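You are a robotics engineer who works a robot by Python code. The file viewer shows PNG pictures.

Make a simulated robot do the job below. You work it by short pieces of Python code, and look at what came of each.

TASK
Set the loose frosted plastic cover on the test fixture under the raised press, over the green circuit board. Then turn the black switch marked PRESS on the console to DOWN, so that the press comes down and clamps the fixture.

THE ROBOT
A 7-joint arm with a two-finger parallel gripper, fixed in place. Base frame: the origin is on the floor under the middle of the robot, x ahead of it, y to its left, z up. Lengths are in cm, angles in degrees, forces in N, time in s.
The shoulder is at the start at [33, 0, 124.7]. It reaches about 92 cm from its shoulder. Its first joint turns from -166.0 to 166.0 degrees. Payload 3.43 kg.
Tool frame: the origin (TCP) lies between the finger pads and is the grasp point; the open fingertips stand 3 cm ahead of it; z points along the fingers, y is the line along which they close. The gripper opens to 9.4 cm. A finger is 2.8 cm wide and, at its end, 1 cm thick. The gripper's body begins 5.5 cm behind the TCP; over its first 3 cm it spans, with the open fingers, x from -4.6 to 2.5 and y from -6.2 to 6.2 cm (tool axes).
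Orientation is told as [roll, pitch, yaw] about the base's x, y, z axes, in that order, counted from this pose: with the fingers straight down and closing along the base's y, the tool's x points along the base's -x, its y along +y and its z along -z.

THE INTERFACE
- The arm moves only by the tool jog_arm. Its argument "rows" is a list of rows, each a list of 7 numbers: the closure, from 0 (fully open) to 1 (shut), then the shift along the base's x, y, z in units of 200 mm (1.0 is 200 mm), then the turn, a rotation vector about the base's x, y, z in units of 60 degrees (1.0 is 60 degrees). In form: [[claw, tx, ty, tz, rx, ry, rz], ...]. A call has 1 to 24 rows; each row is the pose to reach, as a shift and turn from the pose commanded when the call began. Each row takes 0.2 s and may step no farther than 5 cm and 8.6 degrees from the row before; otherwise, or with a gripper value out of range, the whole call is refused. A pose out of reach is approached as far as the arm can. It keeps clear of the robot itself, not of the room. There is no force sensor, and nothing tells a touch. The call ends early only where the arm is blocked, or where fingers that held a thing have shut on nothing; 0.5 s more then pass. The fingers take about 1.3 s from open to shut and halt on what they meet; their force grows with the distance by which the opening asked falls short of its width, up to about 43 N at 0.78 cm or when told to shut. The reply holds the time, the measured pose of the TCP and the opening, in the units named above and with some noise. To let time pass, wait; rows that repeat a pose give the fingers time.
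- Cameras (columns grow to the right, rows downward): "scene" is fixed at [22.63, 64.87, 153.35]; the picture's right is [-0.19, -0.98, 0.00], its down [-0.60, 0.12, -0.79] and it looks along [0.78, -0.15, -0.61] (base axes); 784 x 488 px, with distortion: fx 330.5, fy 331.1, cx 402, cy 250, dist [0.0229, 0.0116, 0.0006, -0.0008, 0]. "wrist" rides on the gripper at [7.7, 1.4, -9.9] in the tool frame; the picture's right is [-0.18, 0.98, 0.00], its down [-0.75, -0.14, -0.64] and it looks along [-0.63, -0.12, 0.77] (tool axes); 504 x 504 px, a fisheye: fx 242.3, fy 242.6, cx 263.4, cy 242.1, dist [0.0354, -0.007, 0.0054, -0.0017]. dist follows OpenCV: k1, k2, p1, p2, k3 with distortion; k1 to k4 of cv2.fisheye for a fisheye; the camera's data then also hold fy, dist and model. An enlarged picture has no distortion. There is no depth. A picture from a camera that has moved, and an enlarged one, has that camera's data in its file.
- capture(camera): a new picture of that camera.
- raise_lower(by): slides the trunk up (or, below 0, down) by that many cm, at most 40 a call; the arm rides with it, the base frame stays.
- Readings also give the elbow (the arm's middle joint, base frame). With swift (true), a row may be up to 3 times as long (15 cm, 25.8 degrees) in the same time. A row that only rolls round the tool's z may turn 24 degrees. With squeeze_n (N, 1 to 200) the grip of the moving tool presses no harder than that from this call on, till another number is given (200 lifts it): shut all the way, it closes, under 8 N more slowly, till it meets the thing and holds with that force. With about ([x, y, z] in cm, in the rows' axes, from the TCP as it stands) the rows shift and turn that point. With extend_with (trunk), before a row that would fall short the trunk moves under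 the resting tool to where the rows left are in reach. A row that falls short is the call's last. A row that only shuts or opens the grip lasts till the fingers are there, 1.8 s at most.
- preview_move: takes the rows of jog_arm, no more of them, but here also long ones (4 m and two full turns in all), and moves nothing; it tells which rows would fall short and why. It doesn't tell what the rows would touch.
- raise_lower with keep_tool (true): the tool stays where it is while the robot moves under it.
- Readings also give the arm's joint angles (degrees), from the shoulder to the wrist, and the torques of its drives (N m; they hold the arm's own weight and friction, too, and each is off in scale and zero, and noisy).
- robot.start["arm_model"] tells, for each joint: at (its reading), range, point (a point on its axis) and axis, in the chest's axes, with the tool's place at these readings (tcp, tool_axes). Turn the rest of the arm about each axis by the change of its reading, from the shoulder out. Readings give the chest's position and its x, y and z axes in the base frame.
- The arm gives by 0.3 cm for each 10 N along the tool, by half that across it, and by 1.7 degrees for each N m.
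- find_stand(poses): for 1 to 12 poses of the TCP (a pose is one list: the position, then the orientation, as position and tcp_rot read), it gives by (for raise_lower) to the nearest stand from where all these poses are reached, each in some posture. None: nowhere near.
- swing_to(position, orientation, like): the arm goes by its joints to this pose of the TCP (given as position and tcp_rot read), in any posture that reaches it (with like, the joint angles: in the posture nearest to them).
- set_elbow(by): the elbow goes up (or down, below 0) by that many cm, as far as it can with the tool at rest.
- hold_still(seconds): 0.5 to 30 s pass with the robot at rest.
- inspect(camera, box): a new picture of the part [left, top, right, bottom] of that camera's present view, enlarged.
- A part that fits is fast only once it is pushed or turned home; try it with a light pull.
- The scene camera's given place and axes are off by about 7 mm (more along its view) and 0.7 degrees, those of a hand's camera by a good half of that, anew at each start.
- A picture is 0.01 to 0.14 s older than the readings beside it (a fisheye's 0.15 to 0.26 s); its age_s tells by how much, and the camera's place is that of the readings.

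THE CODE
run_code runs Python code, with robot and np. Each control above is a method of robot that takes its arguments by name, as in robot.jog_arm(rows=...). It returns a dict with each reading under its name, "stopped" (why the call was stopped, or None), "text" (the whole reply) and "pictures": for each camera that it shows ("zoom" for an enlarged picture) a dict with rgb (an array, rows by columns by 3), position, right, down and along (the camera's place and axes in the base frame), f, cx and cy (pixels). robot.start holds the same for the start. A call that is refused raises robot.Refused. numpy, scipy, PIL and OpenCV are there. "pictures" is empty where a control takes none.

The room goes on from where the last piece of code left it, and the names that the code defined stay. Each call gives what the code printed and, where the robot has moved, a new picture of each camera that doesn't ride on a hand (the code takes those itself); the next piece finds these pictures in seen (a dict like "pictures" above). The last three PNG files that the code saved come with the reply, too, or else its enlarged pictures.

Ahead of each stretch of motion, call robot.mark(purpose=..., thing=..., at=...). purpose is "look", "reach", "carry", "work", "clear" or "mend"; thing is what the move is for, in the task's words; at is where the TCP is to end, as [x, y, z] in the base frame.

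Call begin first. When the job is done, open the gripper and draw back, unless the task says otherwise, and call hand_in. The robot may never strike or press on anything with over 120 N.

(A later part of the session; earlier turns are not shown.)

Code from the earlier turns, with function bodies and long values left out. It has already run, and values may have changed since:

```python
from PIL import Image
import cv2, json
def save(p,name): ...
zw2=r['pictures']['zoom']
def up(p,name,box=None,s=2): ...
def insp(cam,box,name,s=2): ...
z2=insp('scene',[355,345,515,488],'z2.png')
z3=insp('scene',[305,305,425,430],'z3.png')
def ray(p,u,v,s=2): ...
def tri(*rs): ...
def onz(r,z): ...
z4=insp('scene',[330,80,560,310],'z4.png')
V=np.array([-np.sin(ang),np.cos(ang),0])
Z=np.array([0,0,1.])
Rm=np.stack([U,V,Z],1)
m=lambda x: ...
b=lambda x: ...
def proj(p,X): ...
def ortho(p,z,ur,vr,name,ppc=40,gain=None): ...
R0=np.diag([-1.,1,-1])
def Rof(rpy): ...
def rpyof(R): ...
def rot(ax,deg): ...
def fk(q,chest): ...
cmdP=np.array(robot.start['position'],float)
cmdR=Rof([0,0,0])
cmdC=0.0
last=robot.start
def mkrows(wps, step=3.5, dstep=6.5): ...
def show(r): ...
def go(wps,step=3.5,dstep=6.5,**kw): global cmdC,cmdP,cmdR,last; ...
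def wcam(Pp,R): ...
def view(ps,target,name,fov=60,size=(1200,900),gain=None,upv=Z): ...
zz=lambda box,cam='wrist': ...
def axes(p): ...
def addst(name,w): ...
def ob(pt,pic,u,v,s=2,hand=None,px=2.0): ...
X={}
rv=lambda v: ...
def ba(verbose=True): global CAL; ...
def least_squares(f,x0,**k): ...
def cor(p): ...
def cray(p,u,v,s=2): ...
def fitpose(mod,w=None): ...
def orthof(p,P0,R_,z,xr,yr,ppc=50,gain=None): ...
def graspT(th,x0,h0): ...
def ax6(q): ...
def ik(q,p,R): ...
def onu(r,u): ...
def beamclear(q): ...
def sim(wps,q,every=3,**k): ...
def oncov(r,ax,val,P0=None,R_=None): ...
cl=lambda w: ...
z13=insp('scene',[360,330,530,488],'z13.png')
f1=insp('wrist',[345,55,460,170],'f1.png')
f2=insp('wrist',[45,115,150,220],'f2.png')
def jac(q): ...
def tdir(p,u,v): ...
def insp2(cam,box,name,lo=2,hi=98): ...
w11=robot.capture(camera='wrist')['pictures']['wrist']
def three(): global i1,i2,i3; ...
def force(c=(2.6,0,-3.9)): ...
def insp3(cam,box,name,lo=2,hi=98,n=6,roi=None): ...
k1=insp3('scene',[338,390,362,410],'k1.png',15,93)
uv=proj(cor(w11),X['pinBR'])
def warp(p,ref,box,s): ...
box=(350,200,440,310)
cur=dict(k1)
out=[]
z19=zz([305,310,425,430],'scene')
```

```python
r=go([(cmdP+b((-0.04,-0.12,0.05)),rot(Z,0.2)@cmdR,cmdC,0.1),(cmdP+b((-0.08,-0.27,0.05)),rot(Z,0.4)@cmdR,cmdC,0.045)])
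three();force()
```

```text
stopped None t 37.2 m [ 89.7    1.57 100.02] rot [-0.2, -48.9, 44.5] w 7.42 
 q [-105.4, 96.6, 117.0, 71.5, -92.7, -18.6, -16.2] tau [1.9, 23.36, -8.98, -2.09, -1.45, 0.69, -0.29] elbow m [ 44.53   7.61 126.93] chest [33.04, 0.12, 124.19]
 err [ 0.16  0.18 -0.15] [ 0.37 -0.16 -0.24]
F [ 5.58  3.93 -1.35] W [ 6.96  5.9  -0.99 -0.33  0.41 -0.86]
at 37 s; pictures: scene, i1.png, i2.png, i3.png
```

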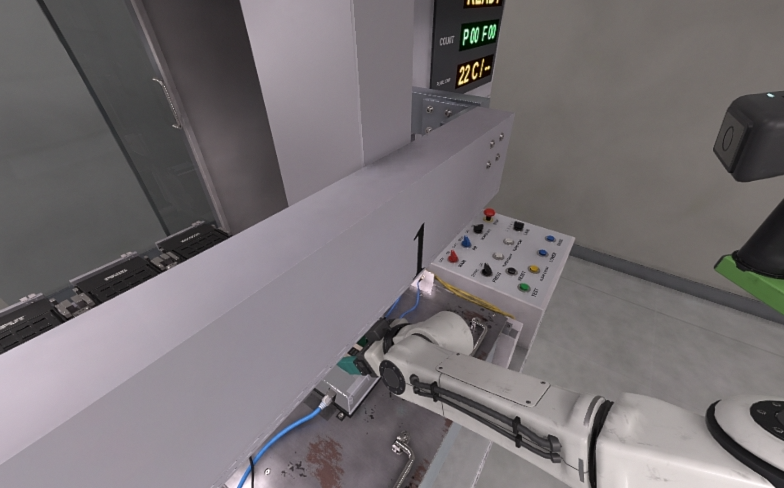

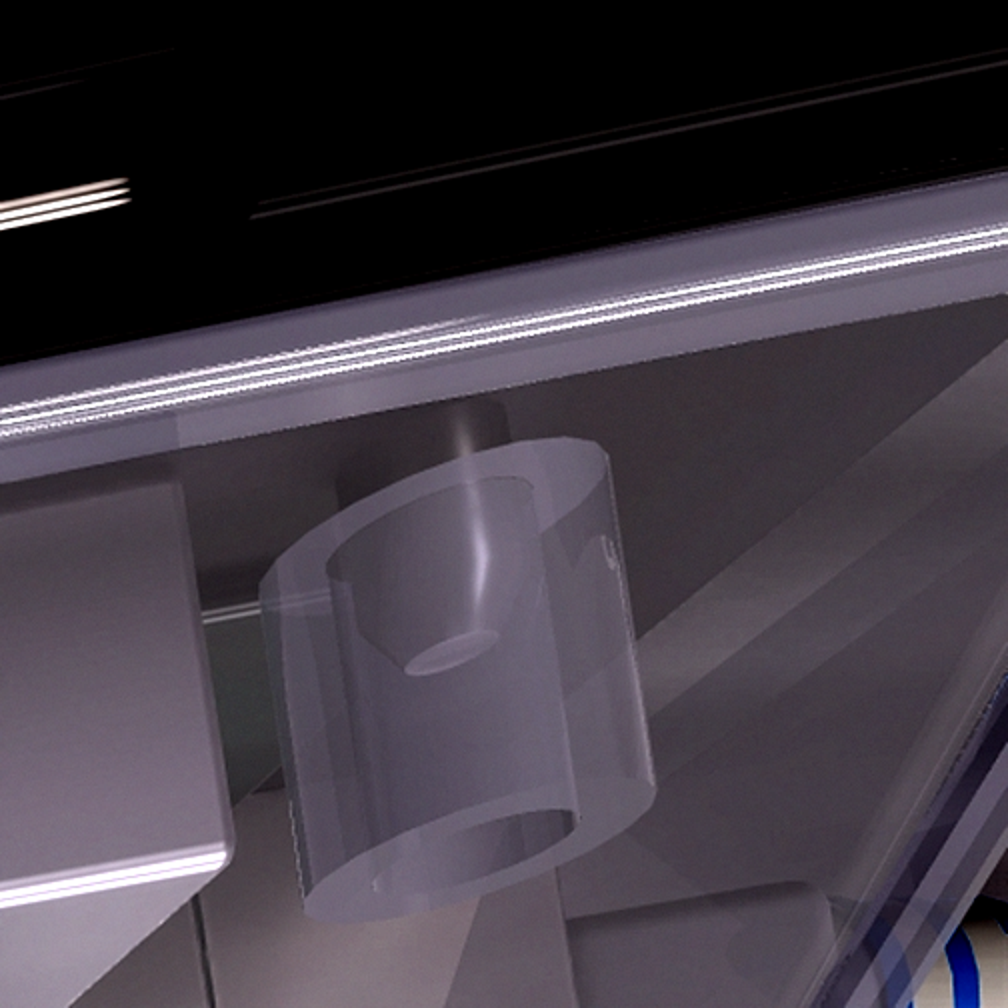

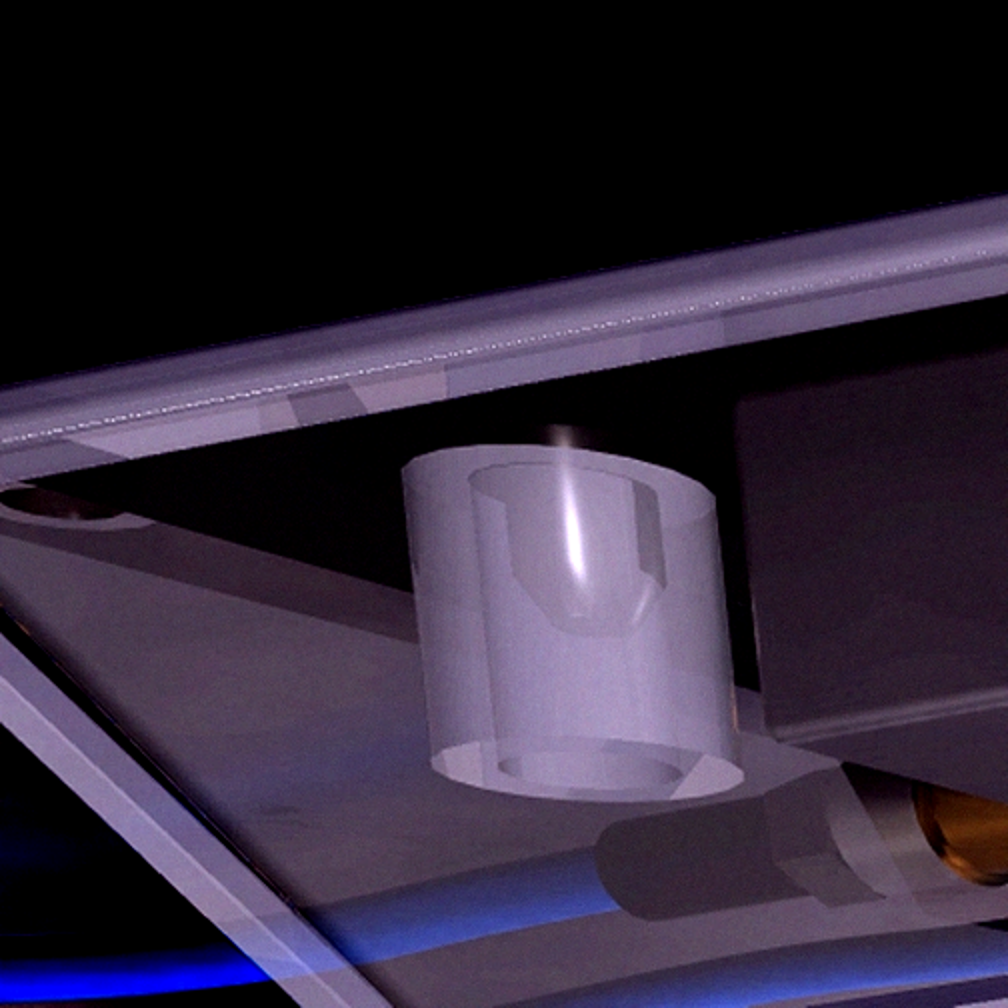

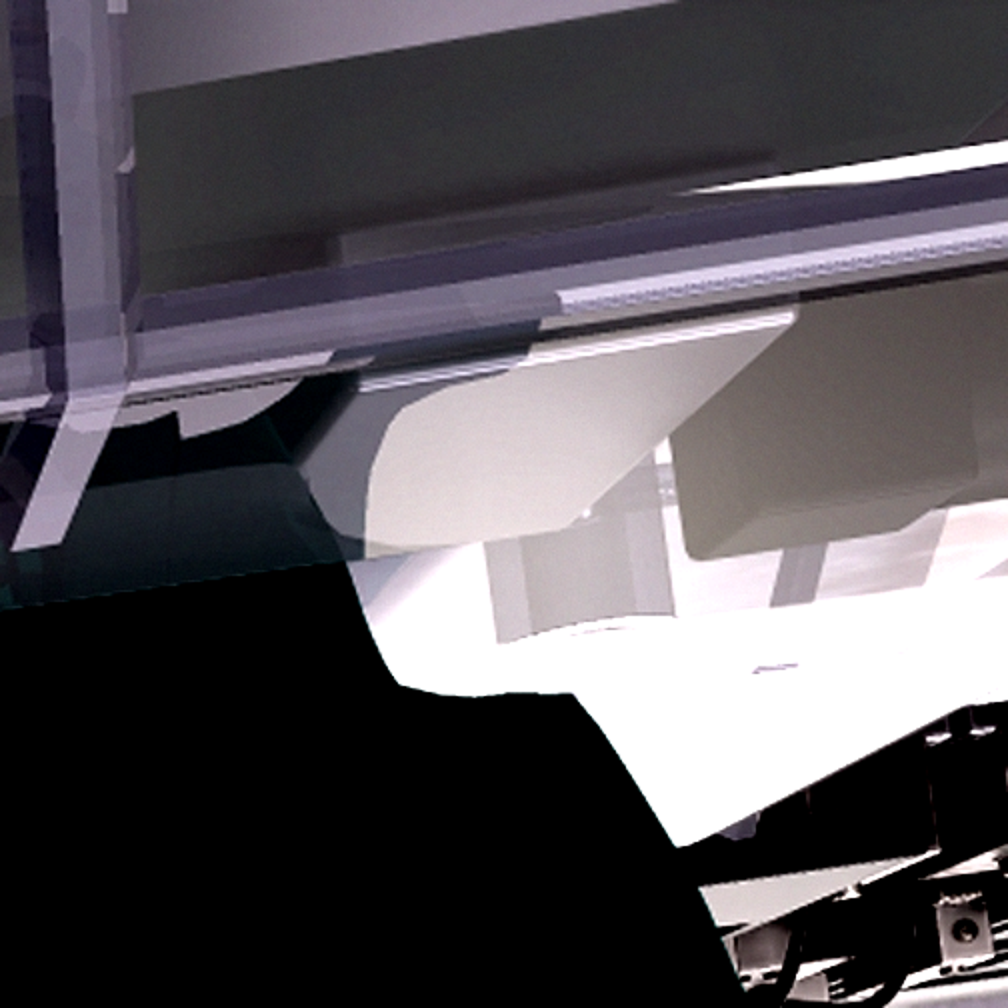

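```python
r=go([(cmdP+b((0.12,0.2,-0.25)),rot(Z,-0.4)@cmdR,cmdC,0.25),(cmdP+b((0.12,0.2,-0.9)),rot(Z,-0.4)@cmdR,cmdC,0.22)])
force()
i1=insp2('wrist',[380,95,465,180],'i1.png',2,99);i2=insp2('wrist',[52,150,132,230],'i2.png',2,99.5)
z20=insp('scene',[315,375,375,430],'z20.png')
```

```text
stopped None t 38.3 m [89.76  1.62 99.86] rot [-0.8, -48.9, 45.1] w 7.42 
 q [-105.6, 95.6, 116.4, 70.9, -93.5, -18.7, -14.7] tau [1.2, 18.2, -4.64, -4.18, -0.37, -0.42, 0.09] elbow m [ 44.37   7.69 126.35] chest [33.0, 0.03, 124.23]
 err [0.1  0.03 0.59] [-0.02 -0.16  0.31]
F [-4.41 -0.48 11.94] W [-4.22 -0.33 12.   -0.15 -0.09 -0.06]
at 38 s; pictures: scene, i1.png, i2.png, z20.png
```

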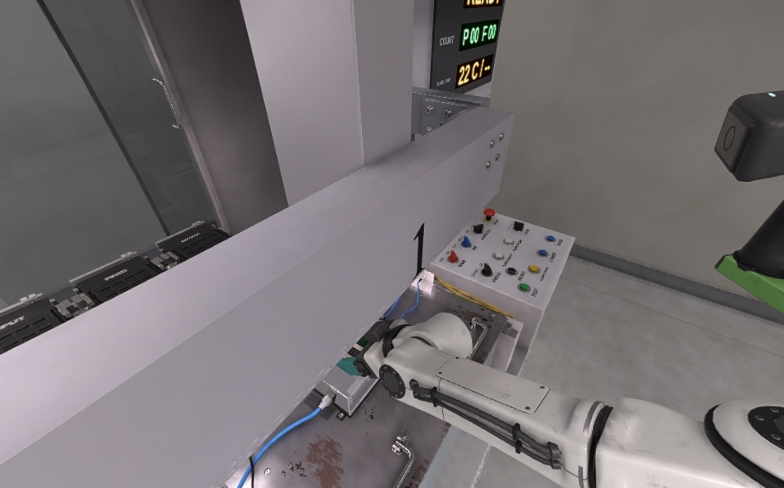

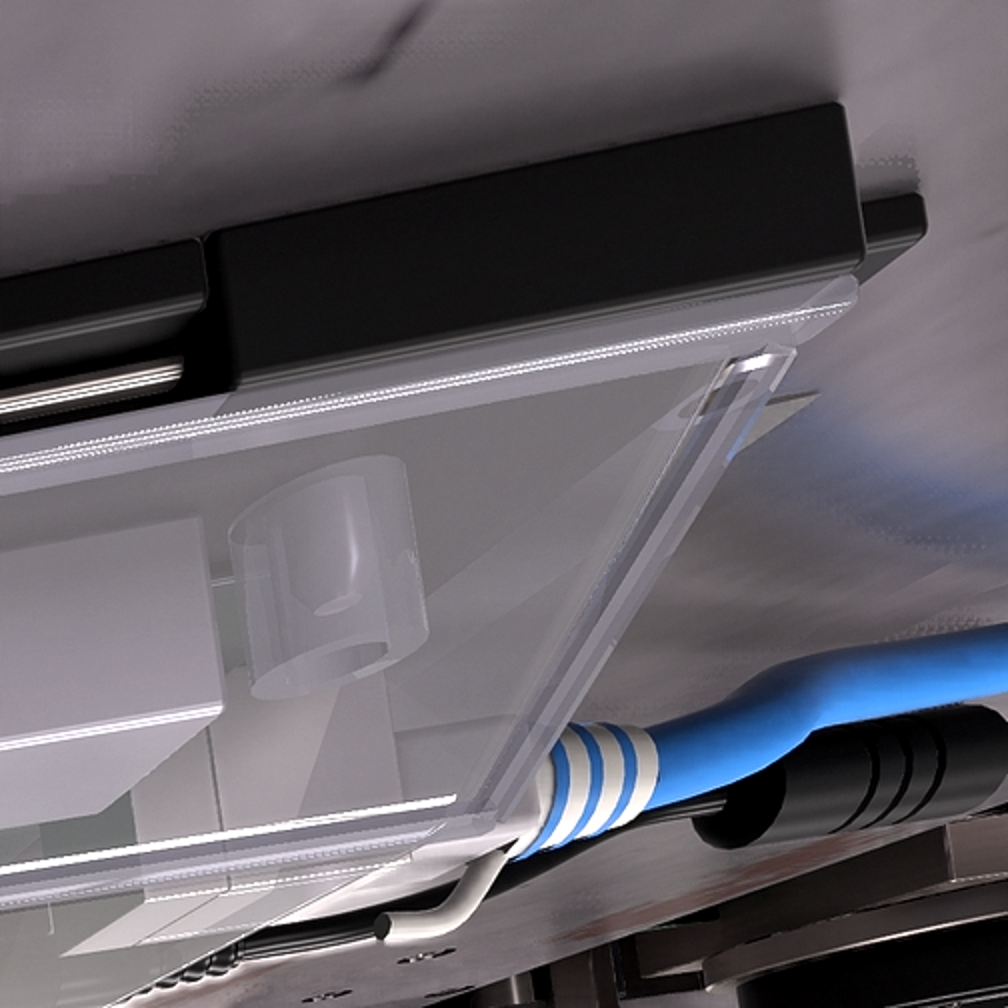

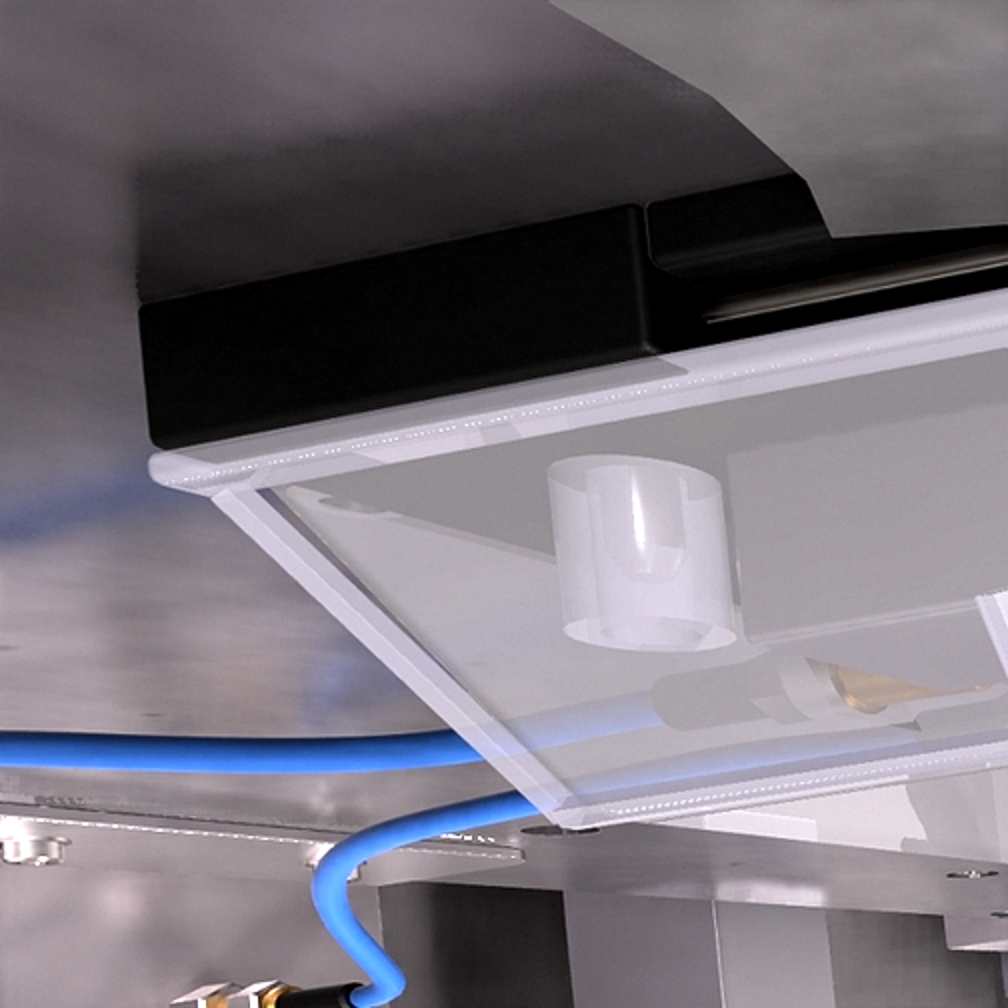

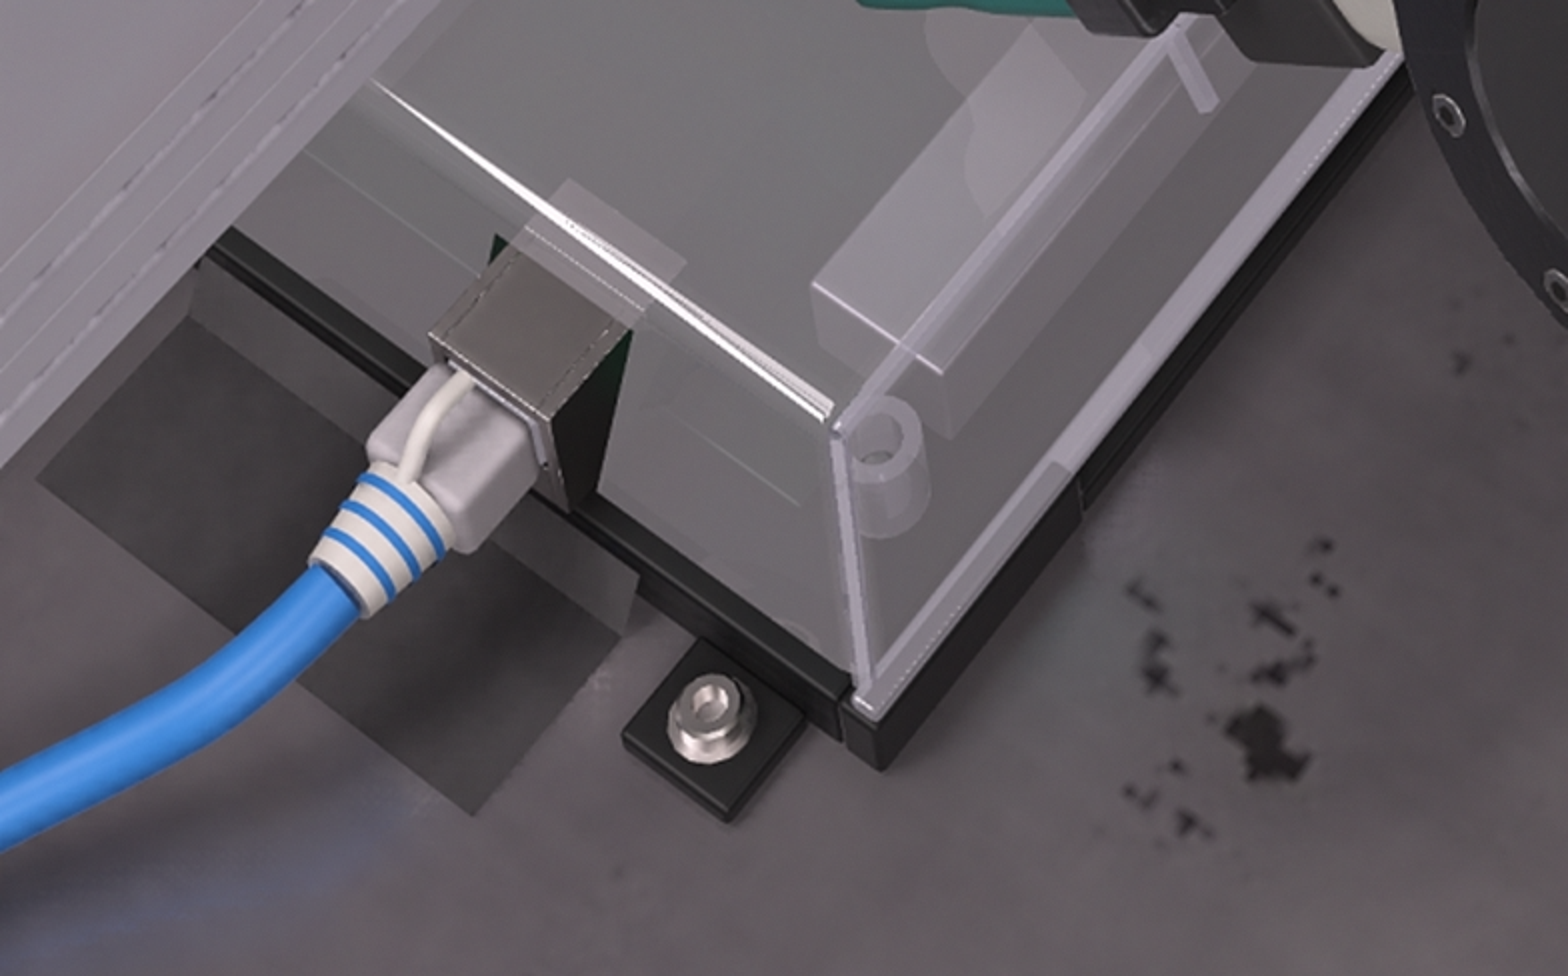

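```python
k1=insp3('wrist',[390,103,436,149],'k1.png',0.5,99);k2=insp3('wrist',[73,160,119,206],'k2.png',0.5,99)
k3=insp2('wrist',[325,160,395,230],'k3.png')
# pin height from the hover pictures
for p,tip,base in[(f1,(364,542),(354,470)),(f2,(637,525),(627,454))]:
    o,d=cray(p,*tip);k='pinFL' if p is f1 else 'pinFR';L=np.linalg.norm((X[k]-o)[:2]);o,e=cray(p,*base)
    print(L*(d[2]/np.linalg.norm(d[:2])-e[2]/np.linalg.norm(e[:2])))
```

```text
0.6578560530875065
0.6960979171455193
at 38 s; pictures: k1.png, k2.png, k3.png
```

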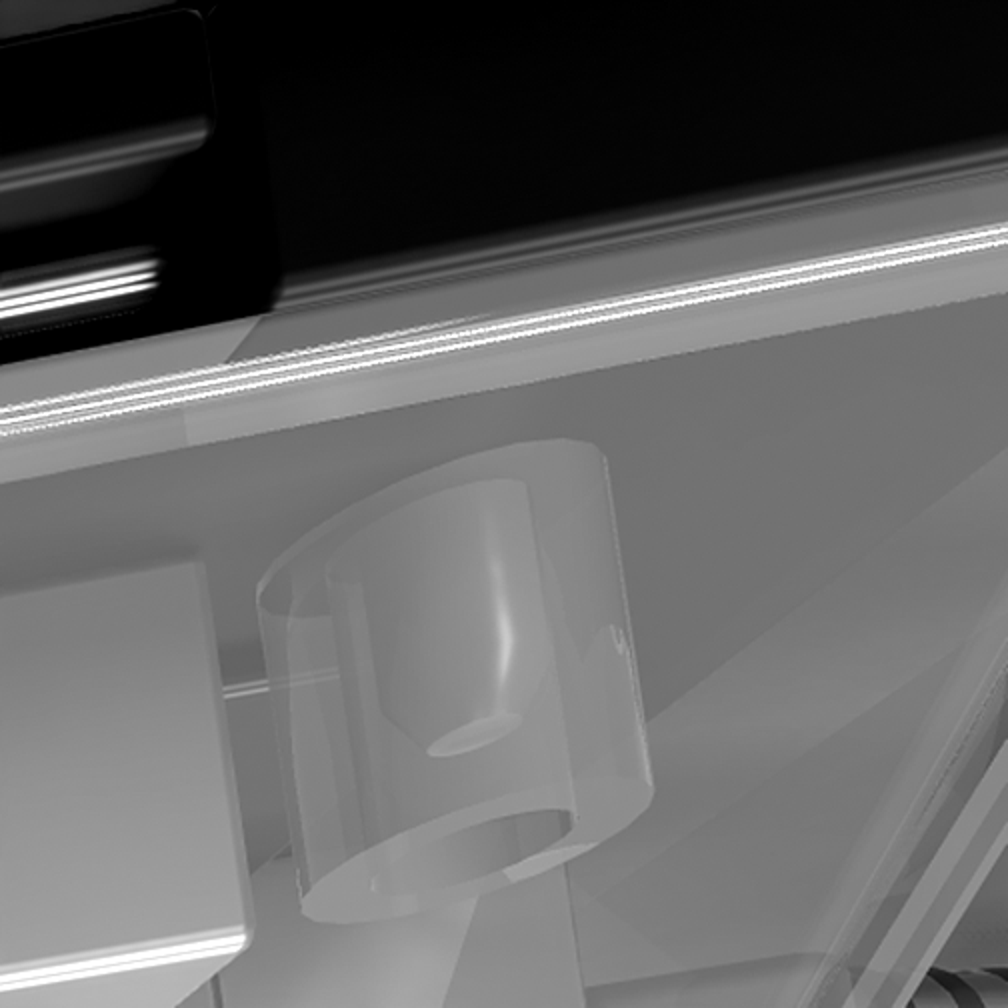

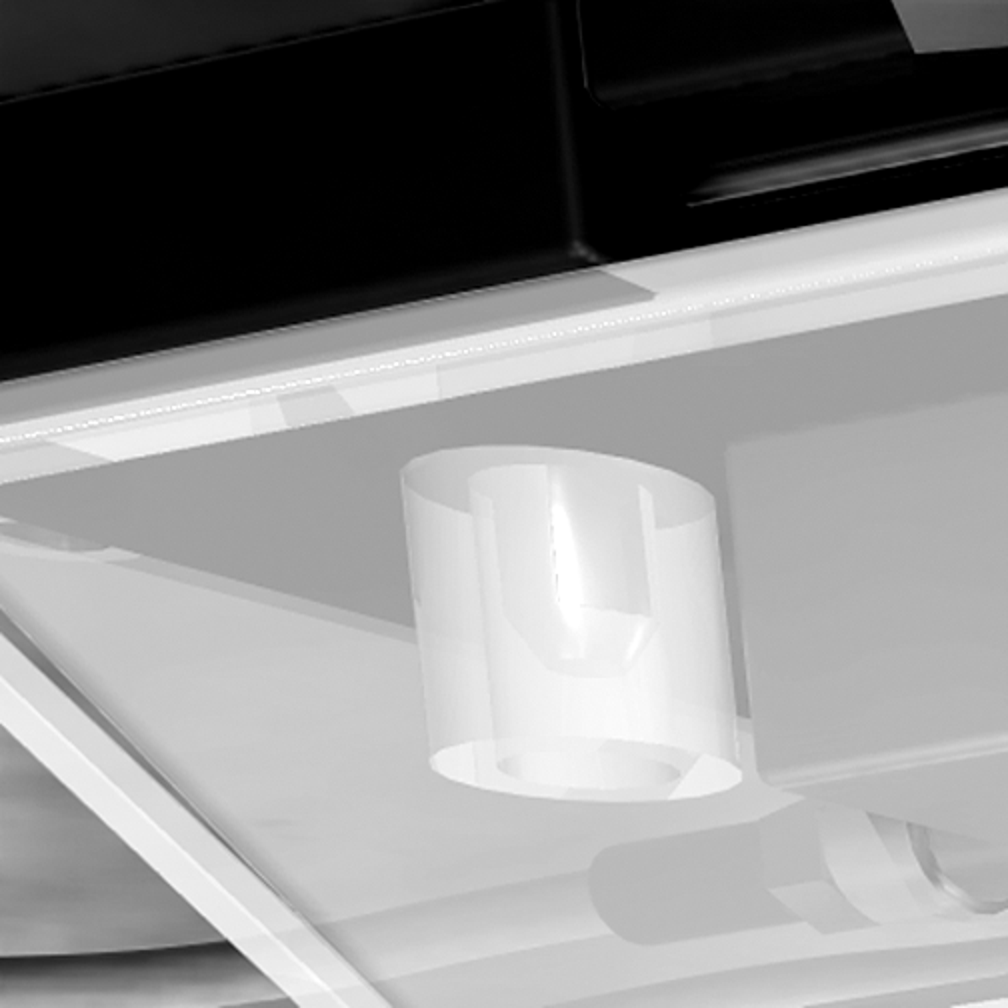

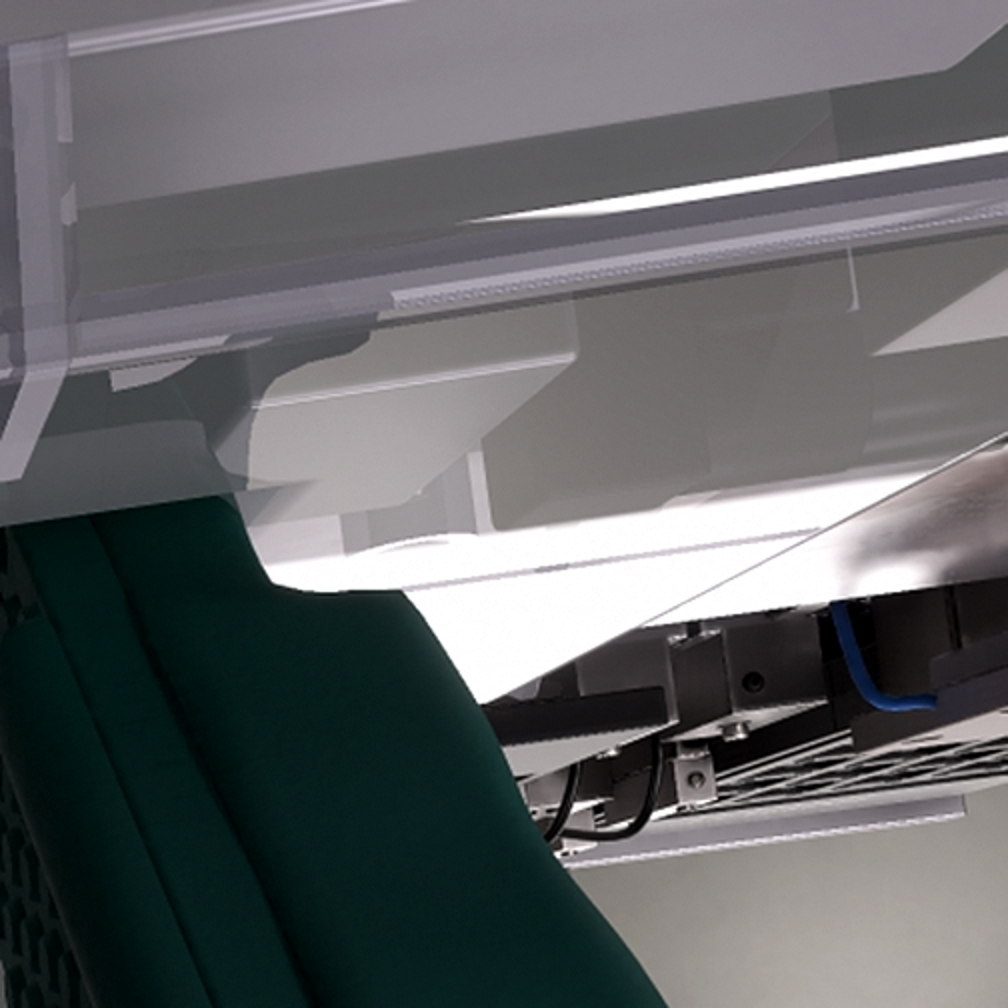

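```python
z21=insp('scene',[462,250,512,290],'z21.png')
for k in['PRESSmark','MAINmark','TEST','RESET','TF']:print(k,m(X[k]))
a=orthof(z21,np.zeros(3),Rm,91.7,(74,90),(-50,-34),ppc=45);c=orthof(zw2,np.zeros(3),Rm,91.7,(74,90),(-50,-34),ppc=45)
Image.fromarray(np.concatenate([a,c],1)).save('o1.png')
a=orthof(z21,np.zeros(3),Rm,94.1,(77,85),(-46,-38),ppc=90,gain=(0,140));c=orthof(zw2,np.zeros(3),Rm,94.1,(77,85),(-46,-38),ppc=90,gain=(0,140))
Image.fromarray(np.concatenate([a,c],1)).save('o2.png')
```

```text
PRESSmark [ 82.09 -42.52  94.16]
MAINmark [ 92.44 -42.33  94.43]
TEST [ 70.74 -41.76  92.36]
RESET [ 75.71 -46.23  92.36]
TF [ 81.34 -50.87  92.36]
at 38 s; pictures: z21.png, o1.png, o2.png
```

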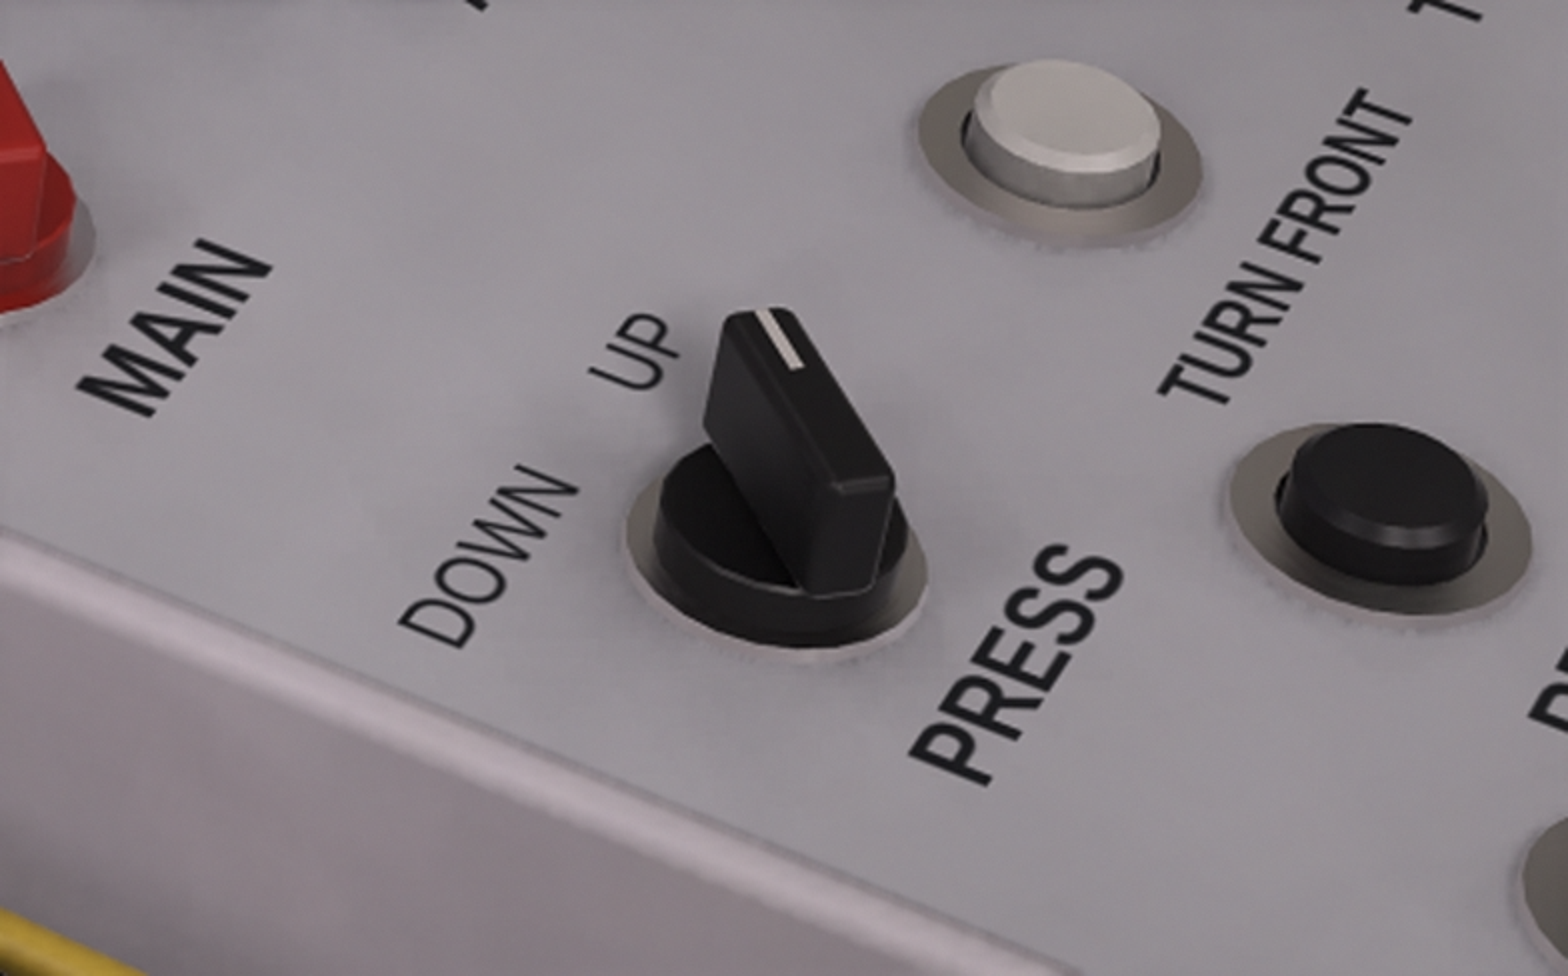

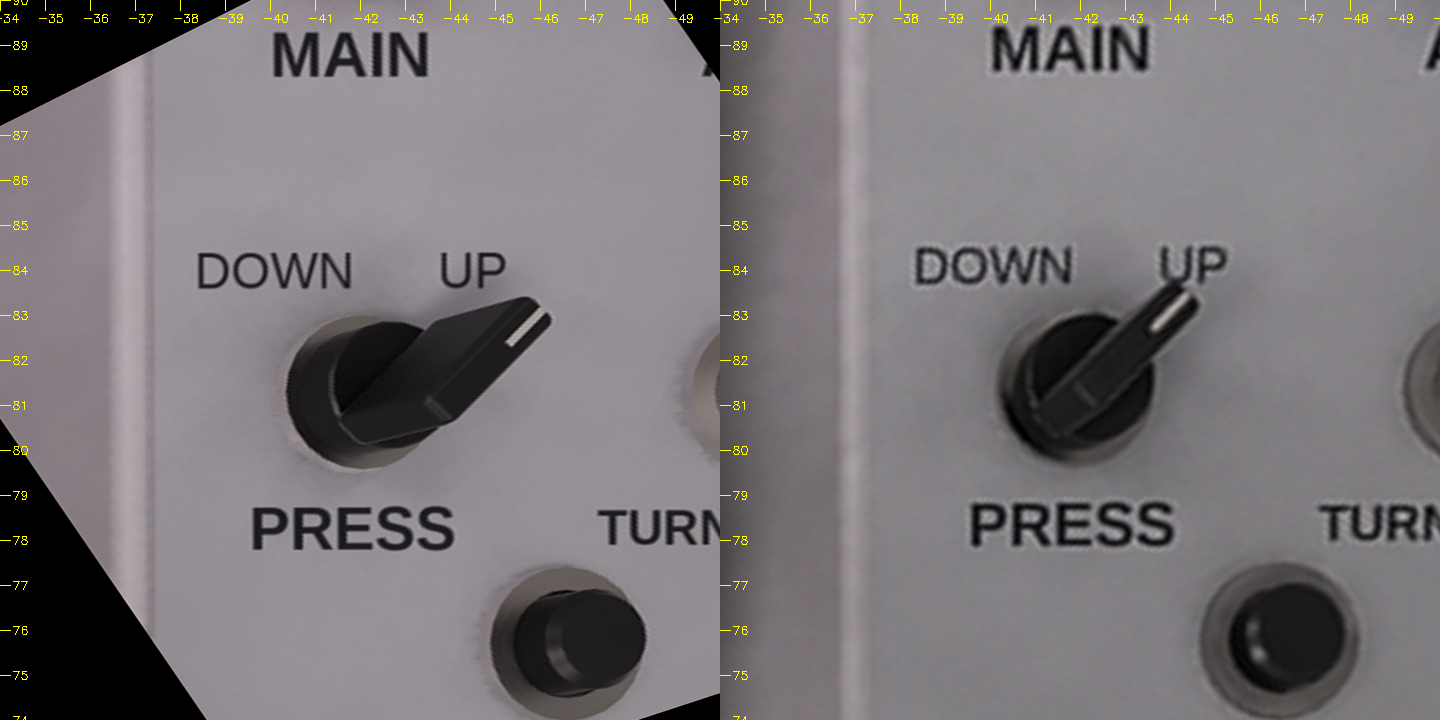

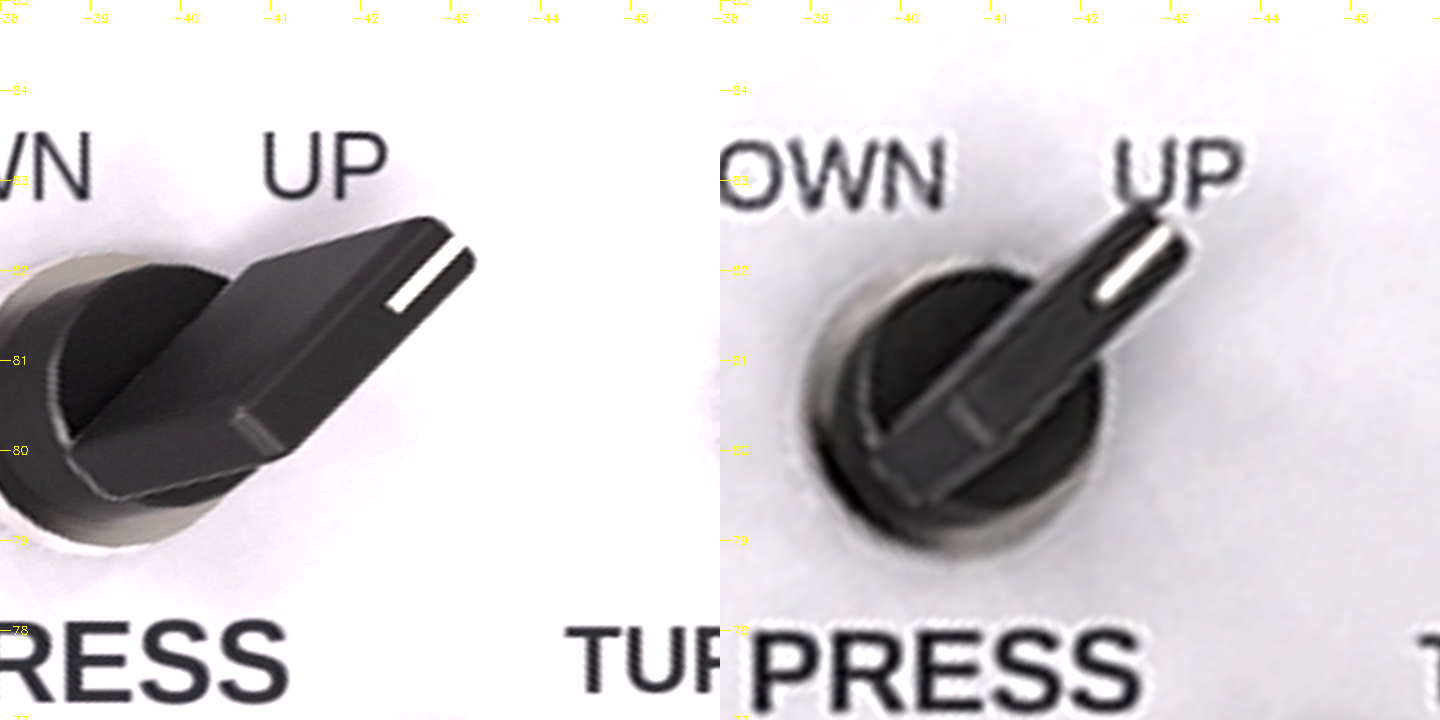

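```python
SW=b((81.3,-41.8,94.3));Rsw=rot(Z,-0.3)@R0
pa=cmdP+b((-0.03,0,0.68))
out=[(pa,cmdR,cmdC),(pa,cmdR,cl(6.4)),(pa+b((-1.2,0,2.0)),cmdR,cl(6.4),1.2),(pa+b((-9,-1,4.0)),cmdR,cl(6.0),3)]
over=[(b((75,-10,104)),rot(V,-36)@rot(Z,34)@R0,cl(5.0)),(b((75,-27,103)),rot(V,-15)@rot(Z,14)@R0,cl(4.0)),(SW+b((0,0,5.5)),Rsw,cl(3.0))]
ch=np.array(last['chest position']);_=sim(out+over,np.array(last['joint angles']),step=4)
print(robot.preview_move(rows=mkrows(out+over,step=4))['text'])
```

```text
0 [-106.   96.  116.   71.  -94.  -19.  -14.] wr [ 74.2   1.9 113.5] cam [ 77.1   3.2 100.7] tips 96.9
3 [-108.   99.  116.   75.  -93.  -20.  -17.] wr [ 73.    1.9 115.5] cam [ 75.9   3.2 102.7] tips 98.9
6 [-115.  110.  119.   94.  -75.  -17.  -43.] wr [ 65.2   0.9 117.5] cam [ 68.1   2.2 104.7] tips 100.9
9 [-109.  118.  117.  109.  -75.  -31.  -48.] wr [ 63.  -10.  120.6] cam [ 63.3  -7.1 107.8] tips 100.3
12 [-94. 118. 118. 105. -92. -42. -32.] wr [ 66.9 -19.9 122.2] cam [ 65.1 -15.7 109.9] tips 99.5
15 [ -79.  113.  118.   93. -104.  -55.  -19.] wr [ 72.  -29.8 122.4] cam [ 68.8 -24.4 110.9] tips 98.7
18 [ -63.  104.  118.   72. -112.  -67.   -3.] wr [ 79.  -38.7 120.9] cam [ 74.9 -32.5 110.1] tips 97.3
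19 [ -58.  101.  118.   62. -114.  -71.    3.] wr [ 81.3 -41.8 120.3] cam [ 76.9 -35.3 109.7] tips 96.8
[7.5 7.5 6.5 5.5 5.1 5.  5.7 5.3 5.1 5.1 3.7 2.3 1.  0.  0.  0.  0.  0.
 0.8 1.4]
every row is in reach
at 38 s; pictures: scene
```

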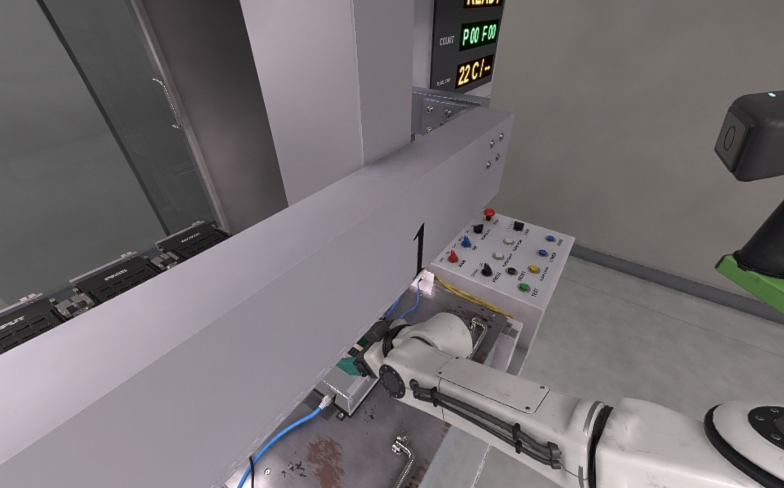

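```python
robot.mark(purpose='clear',thing='frosted plastic cover',at=list(map(float,out[-1][0])))
r=go(out,squeeze_n=20)
w12=robot.capture(camera='wrist')['pictures']['wrist']
z22=insp('scene',[305,305,425,430],'z22.png')
j1=zz([130,100,420,260]);j2=zz([300,110,400,210]);j3=zz([135,140,235,240])
_=view([j1,j2,j3],(88,1.6,96.5),'v1.png',fov=72,size=(1600,700),gain=(5,220))
over=[(b((74,-10,103.5)),rot(V,-43)@rot(Z,36)@R0,cl(5.0)),(b((72.5,-27,103)),rot(V,-28)@rot(Z,19)@R0,cl(4.0)),(b((76,-38,101.5)),rot(V,-13)@rot(Z,7)@R0,cl(3.3)),(SW+b((0,0,5.2)),Rsw,cl(3.0))]
ch=np.array(last['chest position']);_=sim(over,np.array(last['joint angles']),step=4)
```

```text
stopped None t 40.8 m [ 80.76   0.61 103.9 ] rot [-1.3, -48.7, 45.4] w 6.01 
 q [-115.5, 108.6, 117.0, 93.8, -75.8, -18.0, -41.5] tau [0.51, 20.38, -8.43, -5.31, -0.8, 0.78, 0.04] elbow m [ 38.36   9.59 134.4 ] chest [32.96, 0.01, 124.05]
 err [ 0.13  0.02 -0.05] [-0.35  0.04  0.23]
0 [-116.  110.  115.  100.  -67.  -22.  -50.] wr [ 63.9  -1.8 117.7] cam [ 66.5  -0.2 105. ] tips 100.7
3 [-114.  111.  109.  115.  -57.  -38.  -61.] wr [ 60.  -10.  118.5] cam [ 61.8  -7.4 105.8] tips 99.9
6 [-100.  115.  111.  116.  -68.  -46.  -56.] wr [ 61.6 -20.  120.2] cam [ 62.  -16.2 107.6] tips 99.2
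9 [-83. 113. 113. 106. -84. -53. -42.] wr [ 65.7 -30.5 121.4] cam [ 64.4 -25.5 109.3] tips 98.4
12 [ -67.  104.  113.   82. -101.  -65.  -16.] wr [ 74.7 -39.2 121.1] cam [ 71.4 -33.1 109.9] tips 97.3
14 [ -59.   98.  113.   62. -109.  -74.    2.] wr [ 81.3 -41.8 120. ] cam [ 76.9 -35.3 109.4] tips 96.5
[6.  6.6 7.5 8.4 7.6 6.8 6.1 5.3 4.6 1.9 0.  0.  0.1 1.  1.7]
at 41 s; pictures: scene, z22.png, v1.png
```

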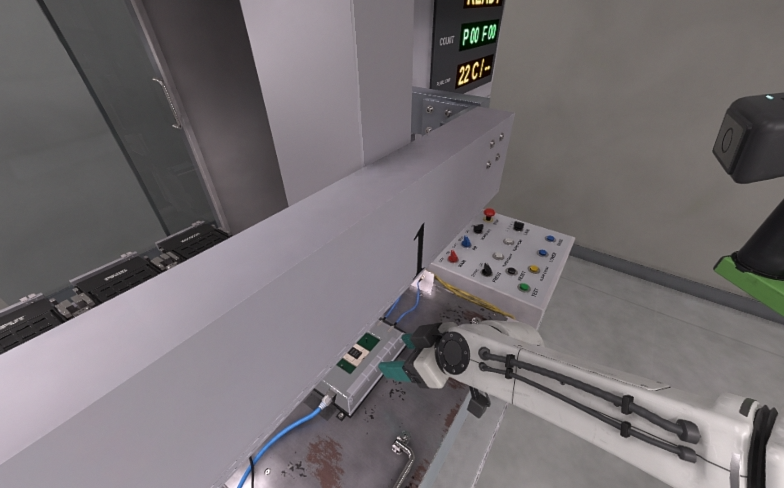

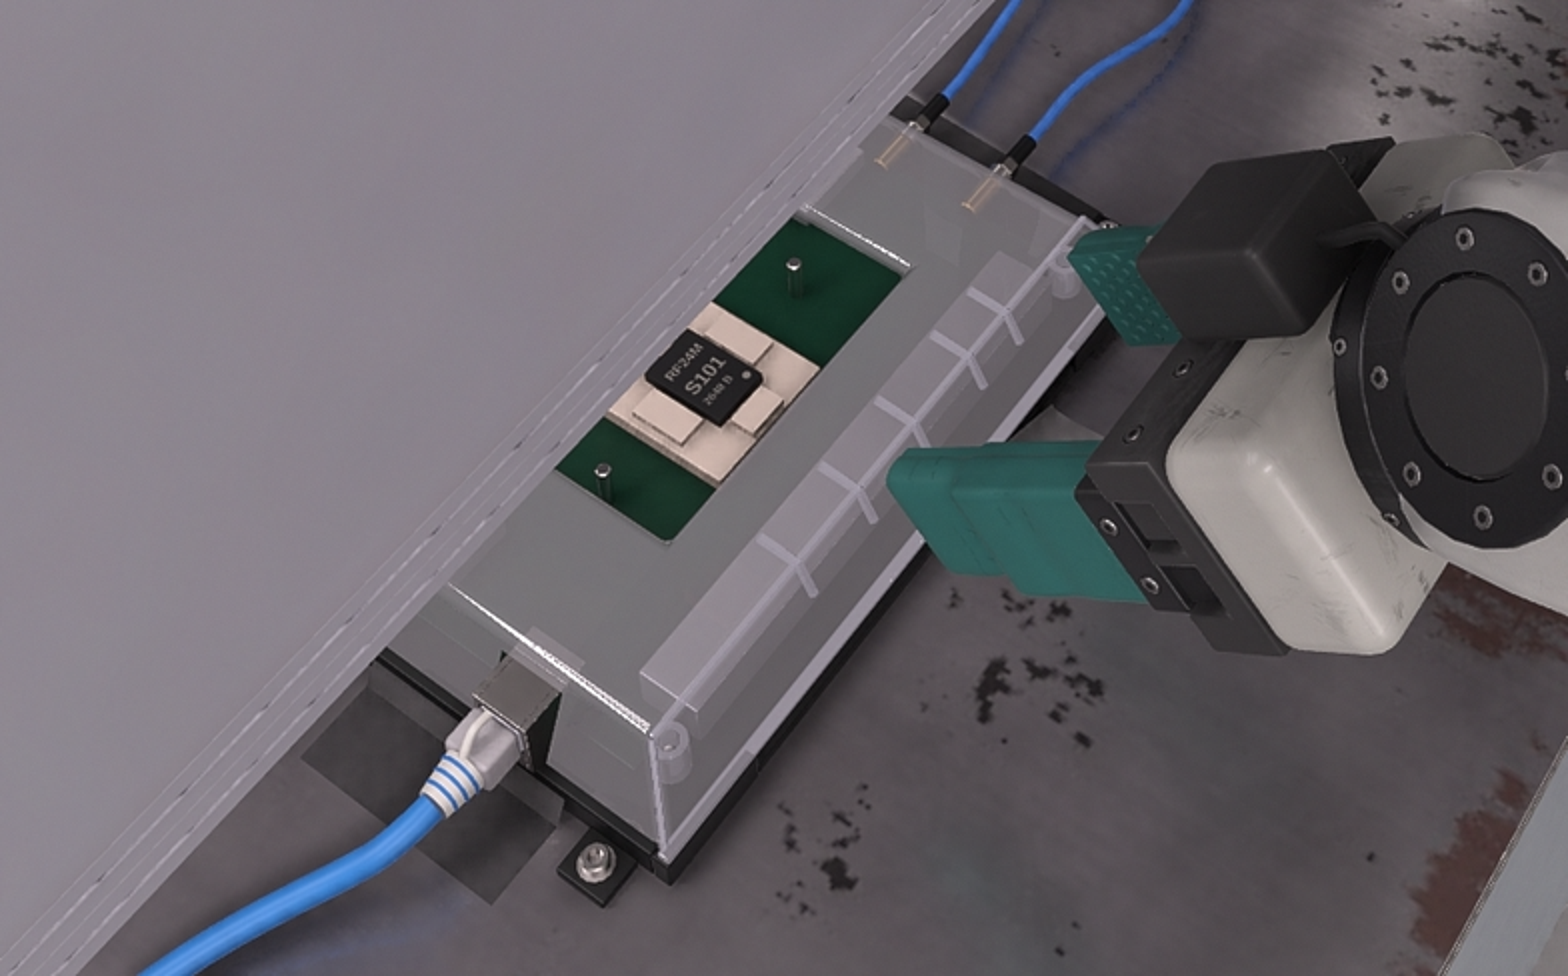

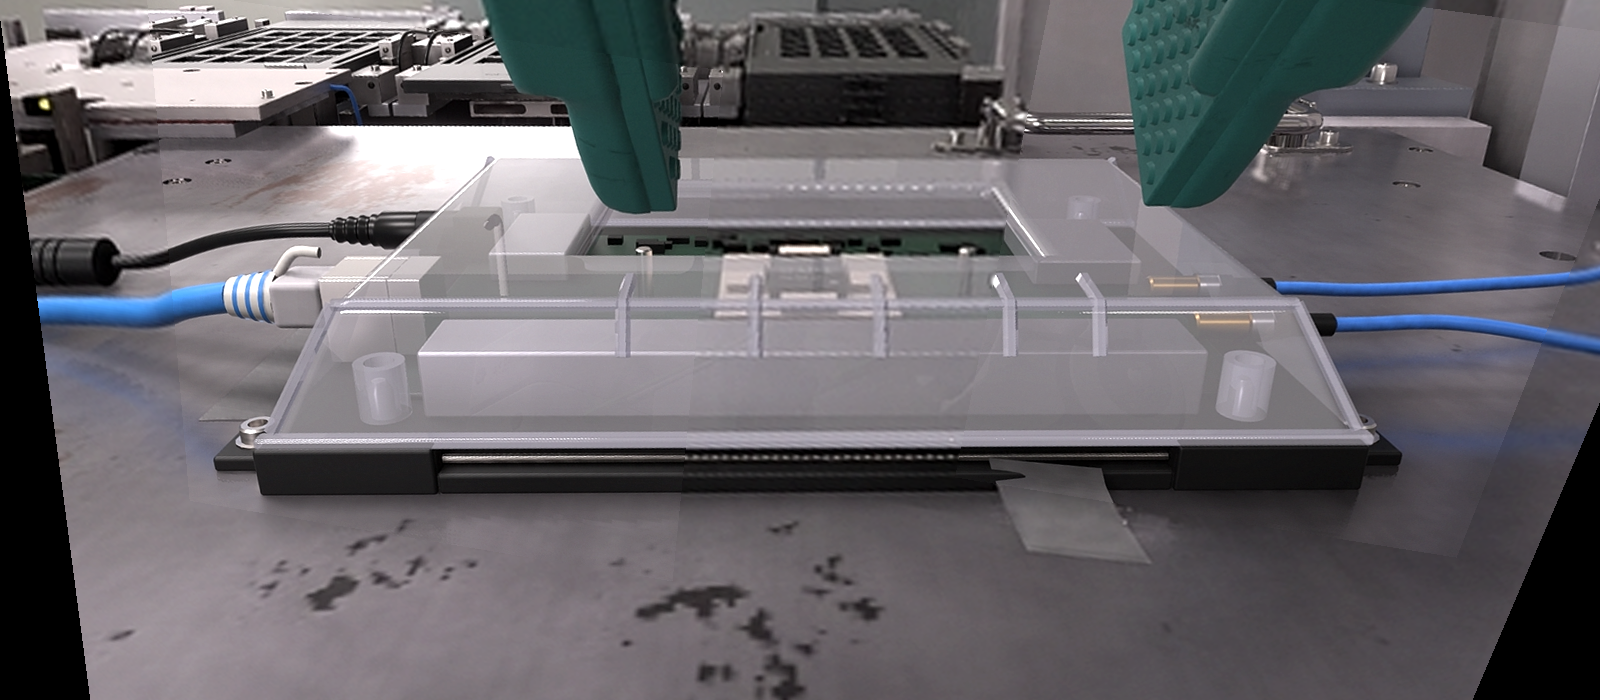

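```python
print([m(onz(cray(z4,*p),140)) for p in[(1079,138),(935,97),(975,76),(905,108)]])
def beamclear(q):
    pts,_=fk(q,ch);a=ax6(q);e1=np.cross(a,Z);e1/=np.linalg.norm(e1);e2=np.cross(a,e1);t=np.linspace(0,6.28,24)[:,None]
    S=m(np.concatenate([pts[5]+l*a+r*(np.cos(t)*e1+np.sin(t)*e2) for l,r in((-10,3.3),(-7,4.5),(0,4.8),(6,4.5))]))
    d=lambda S:np.sqrt(np.maximum(77-S[:,0],0)**2+np.maximum(126.8-S[:,2],0)**2+np.maximum(-24-S[:,1],0)**2)
    F=m(np.linspace(pts[3],pts[5]-6*a,12))
    return min(d(S).min(),d(F).min()-6)
over=[(b((74,-10,103.5)),rot(V,-43)@rot(Z,36)@R0,cl(5.0)),(b((72,-27,102.8)),rot(V,-31)@rot(Z,20)@R0,cl(4.0)),(b((75,-40,101.2)),rot(V,-16)@rot(Z,8)@R0,cl(3.3)),(SW+b((0,0,5.0)),Rsw,cl(3.0))]
_=sim(over,np.array(last['joint angles']),step=4)
ims=[]
for k in['pinFL','pinFR','pinBL','pinBR']:
    uv=proj(cor(w12),X[k]).astype(int);p=zz([int(uv[0])-20,int(uv[1])-20,int(uv[0])+20,int(uv[1])+20])
    a=view([p],m(X[k]),'t.jpg',fov=9 if 'F' in k else 6,size=(400,450))['rgb'].astype(float);l,h=np.percentile(a,[2,99]);ims.append(np.clip((a-l)*255/(h-l),0,255))
Image.fromarray(np.concatenate(ims,1).astype(np.uint8)).save('cmp.png')
```

```text
[array([ 76.93, -21.11, 140.  ]), array([ 83.14, -23.29, 140.  ]), array([ 83.15, -27.2 , 140.  ]), array([ 83.4 , -21.19, 140.  ])]
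0 [-116.  110.  115.  100.  -67.  -22.  -50.] wr [ 63.9  -1.8 117.7] cam [ 66.5  -0.2 105. ] tips 100.7
3 [-114.  111.  109.  115.  -57.  -38.  -61.] wr [ 60.  -10.  118.5] cam [ 61.8  -7.4 105.8] tips 99.9
6 [-100.  114.  110.  118.  -64.  -47.  -60.] wr [ 60.8 -20.1 119.7] cam [ 61.5 -16.3 107.1] tips 99.1
9 [-84. 113. 111. 111. -76. -54. -52.] wr [ 63.4 -30.1 120.6] cam [ 62.8 -25.3 108.4] tips 98.3
12 [-68. 107. 112.  93. -91. -62. -33.] wr [ 69.4 -40.  120.9] cam [ 67.2 -34.2 109.3] tips 97.3
15 [ -59.   97.  112.   61. -107.  -75.    1.] wr [ 81.3 -41.8 119.8] cam [ 76.9 -35.3 109.2] tips 96.3
[5.3 6.  6.7 7.6 7.1 6.5 6.  5.5 5.2 4.4 3.9 3.6 3.6 1.6 0.5 0.5]
at 41 s; pictures: cmp.png
```

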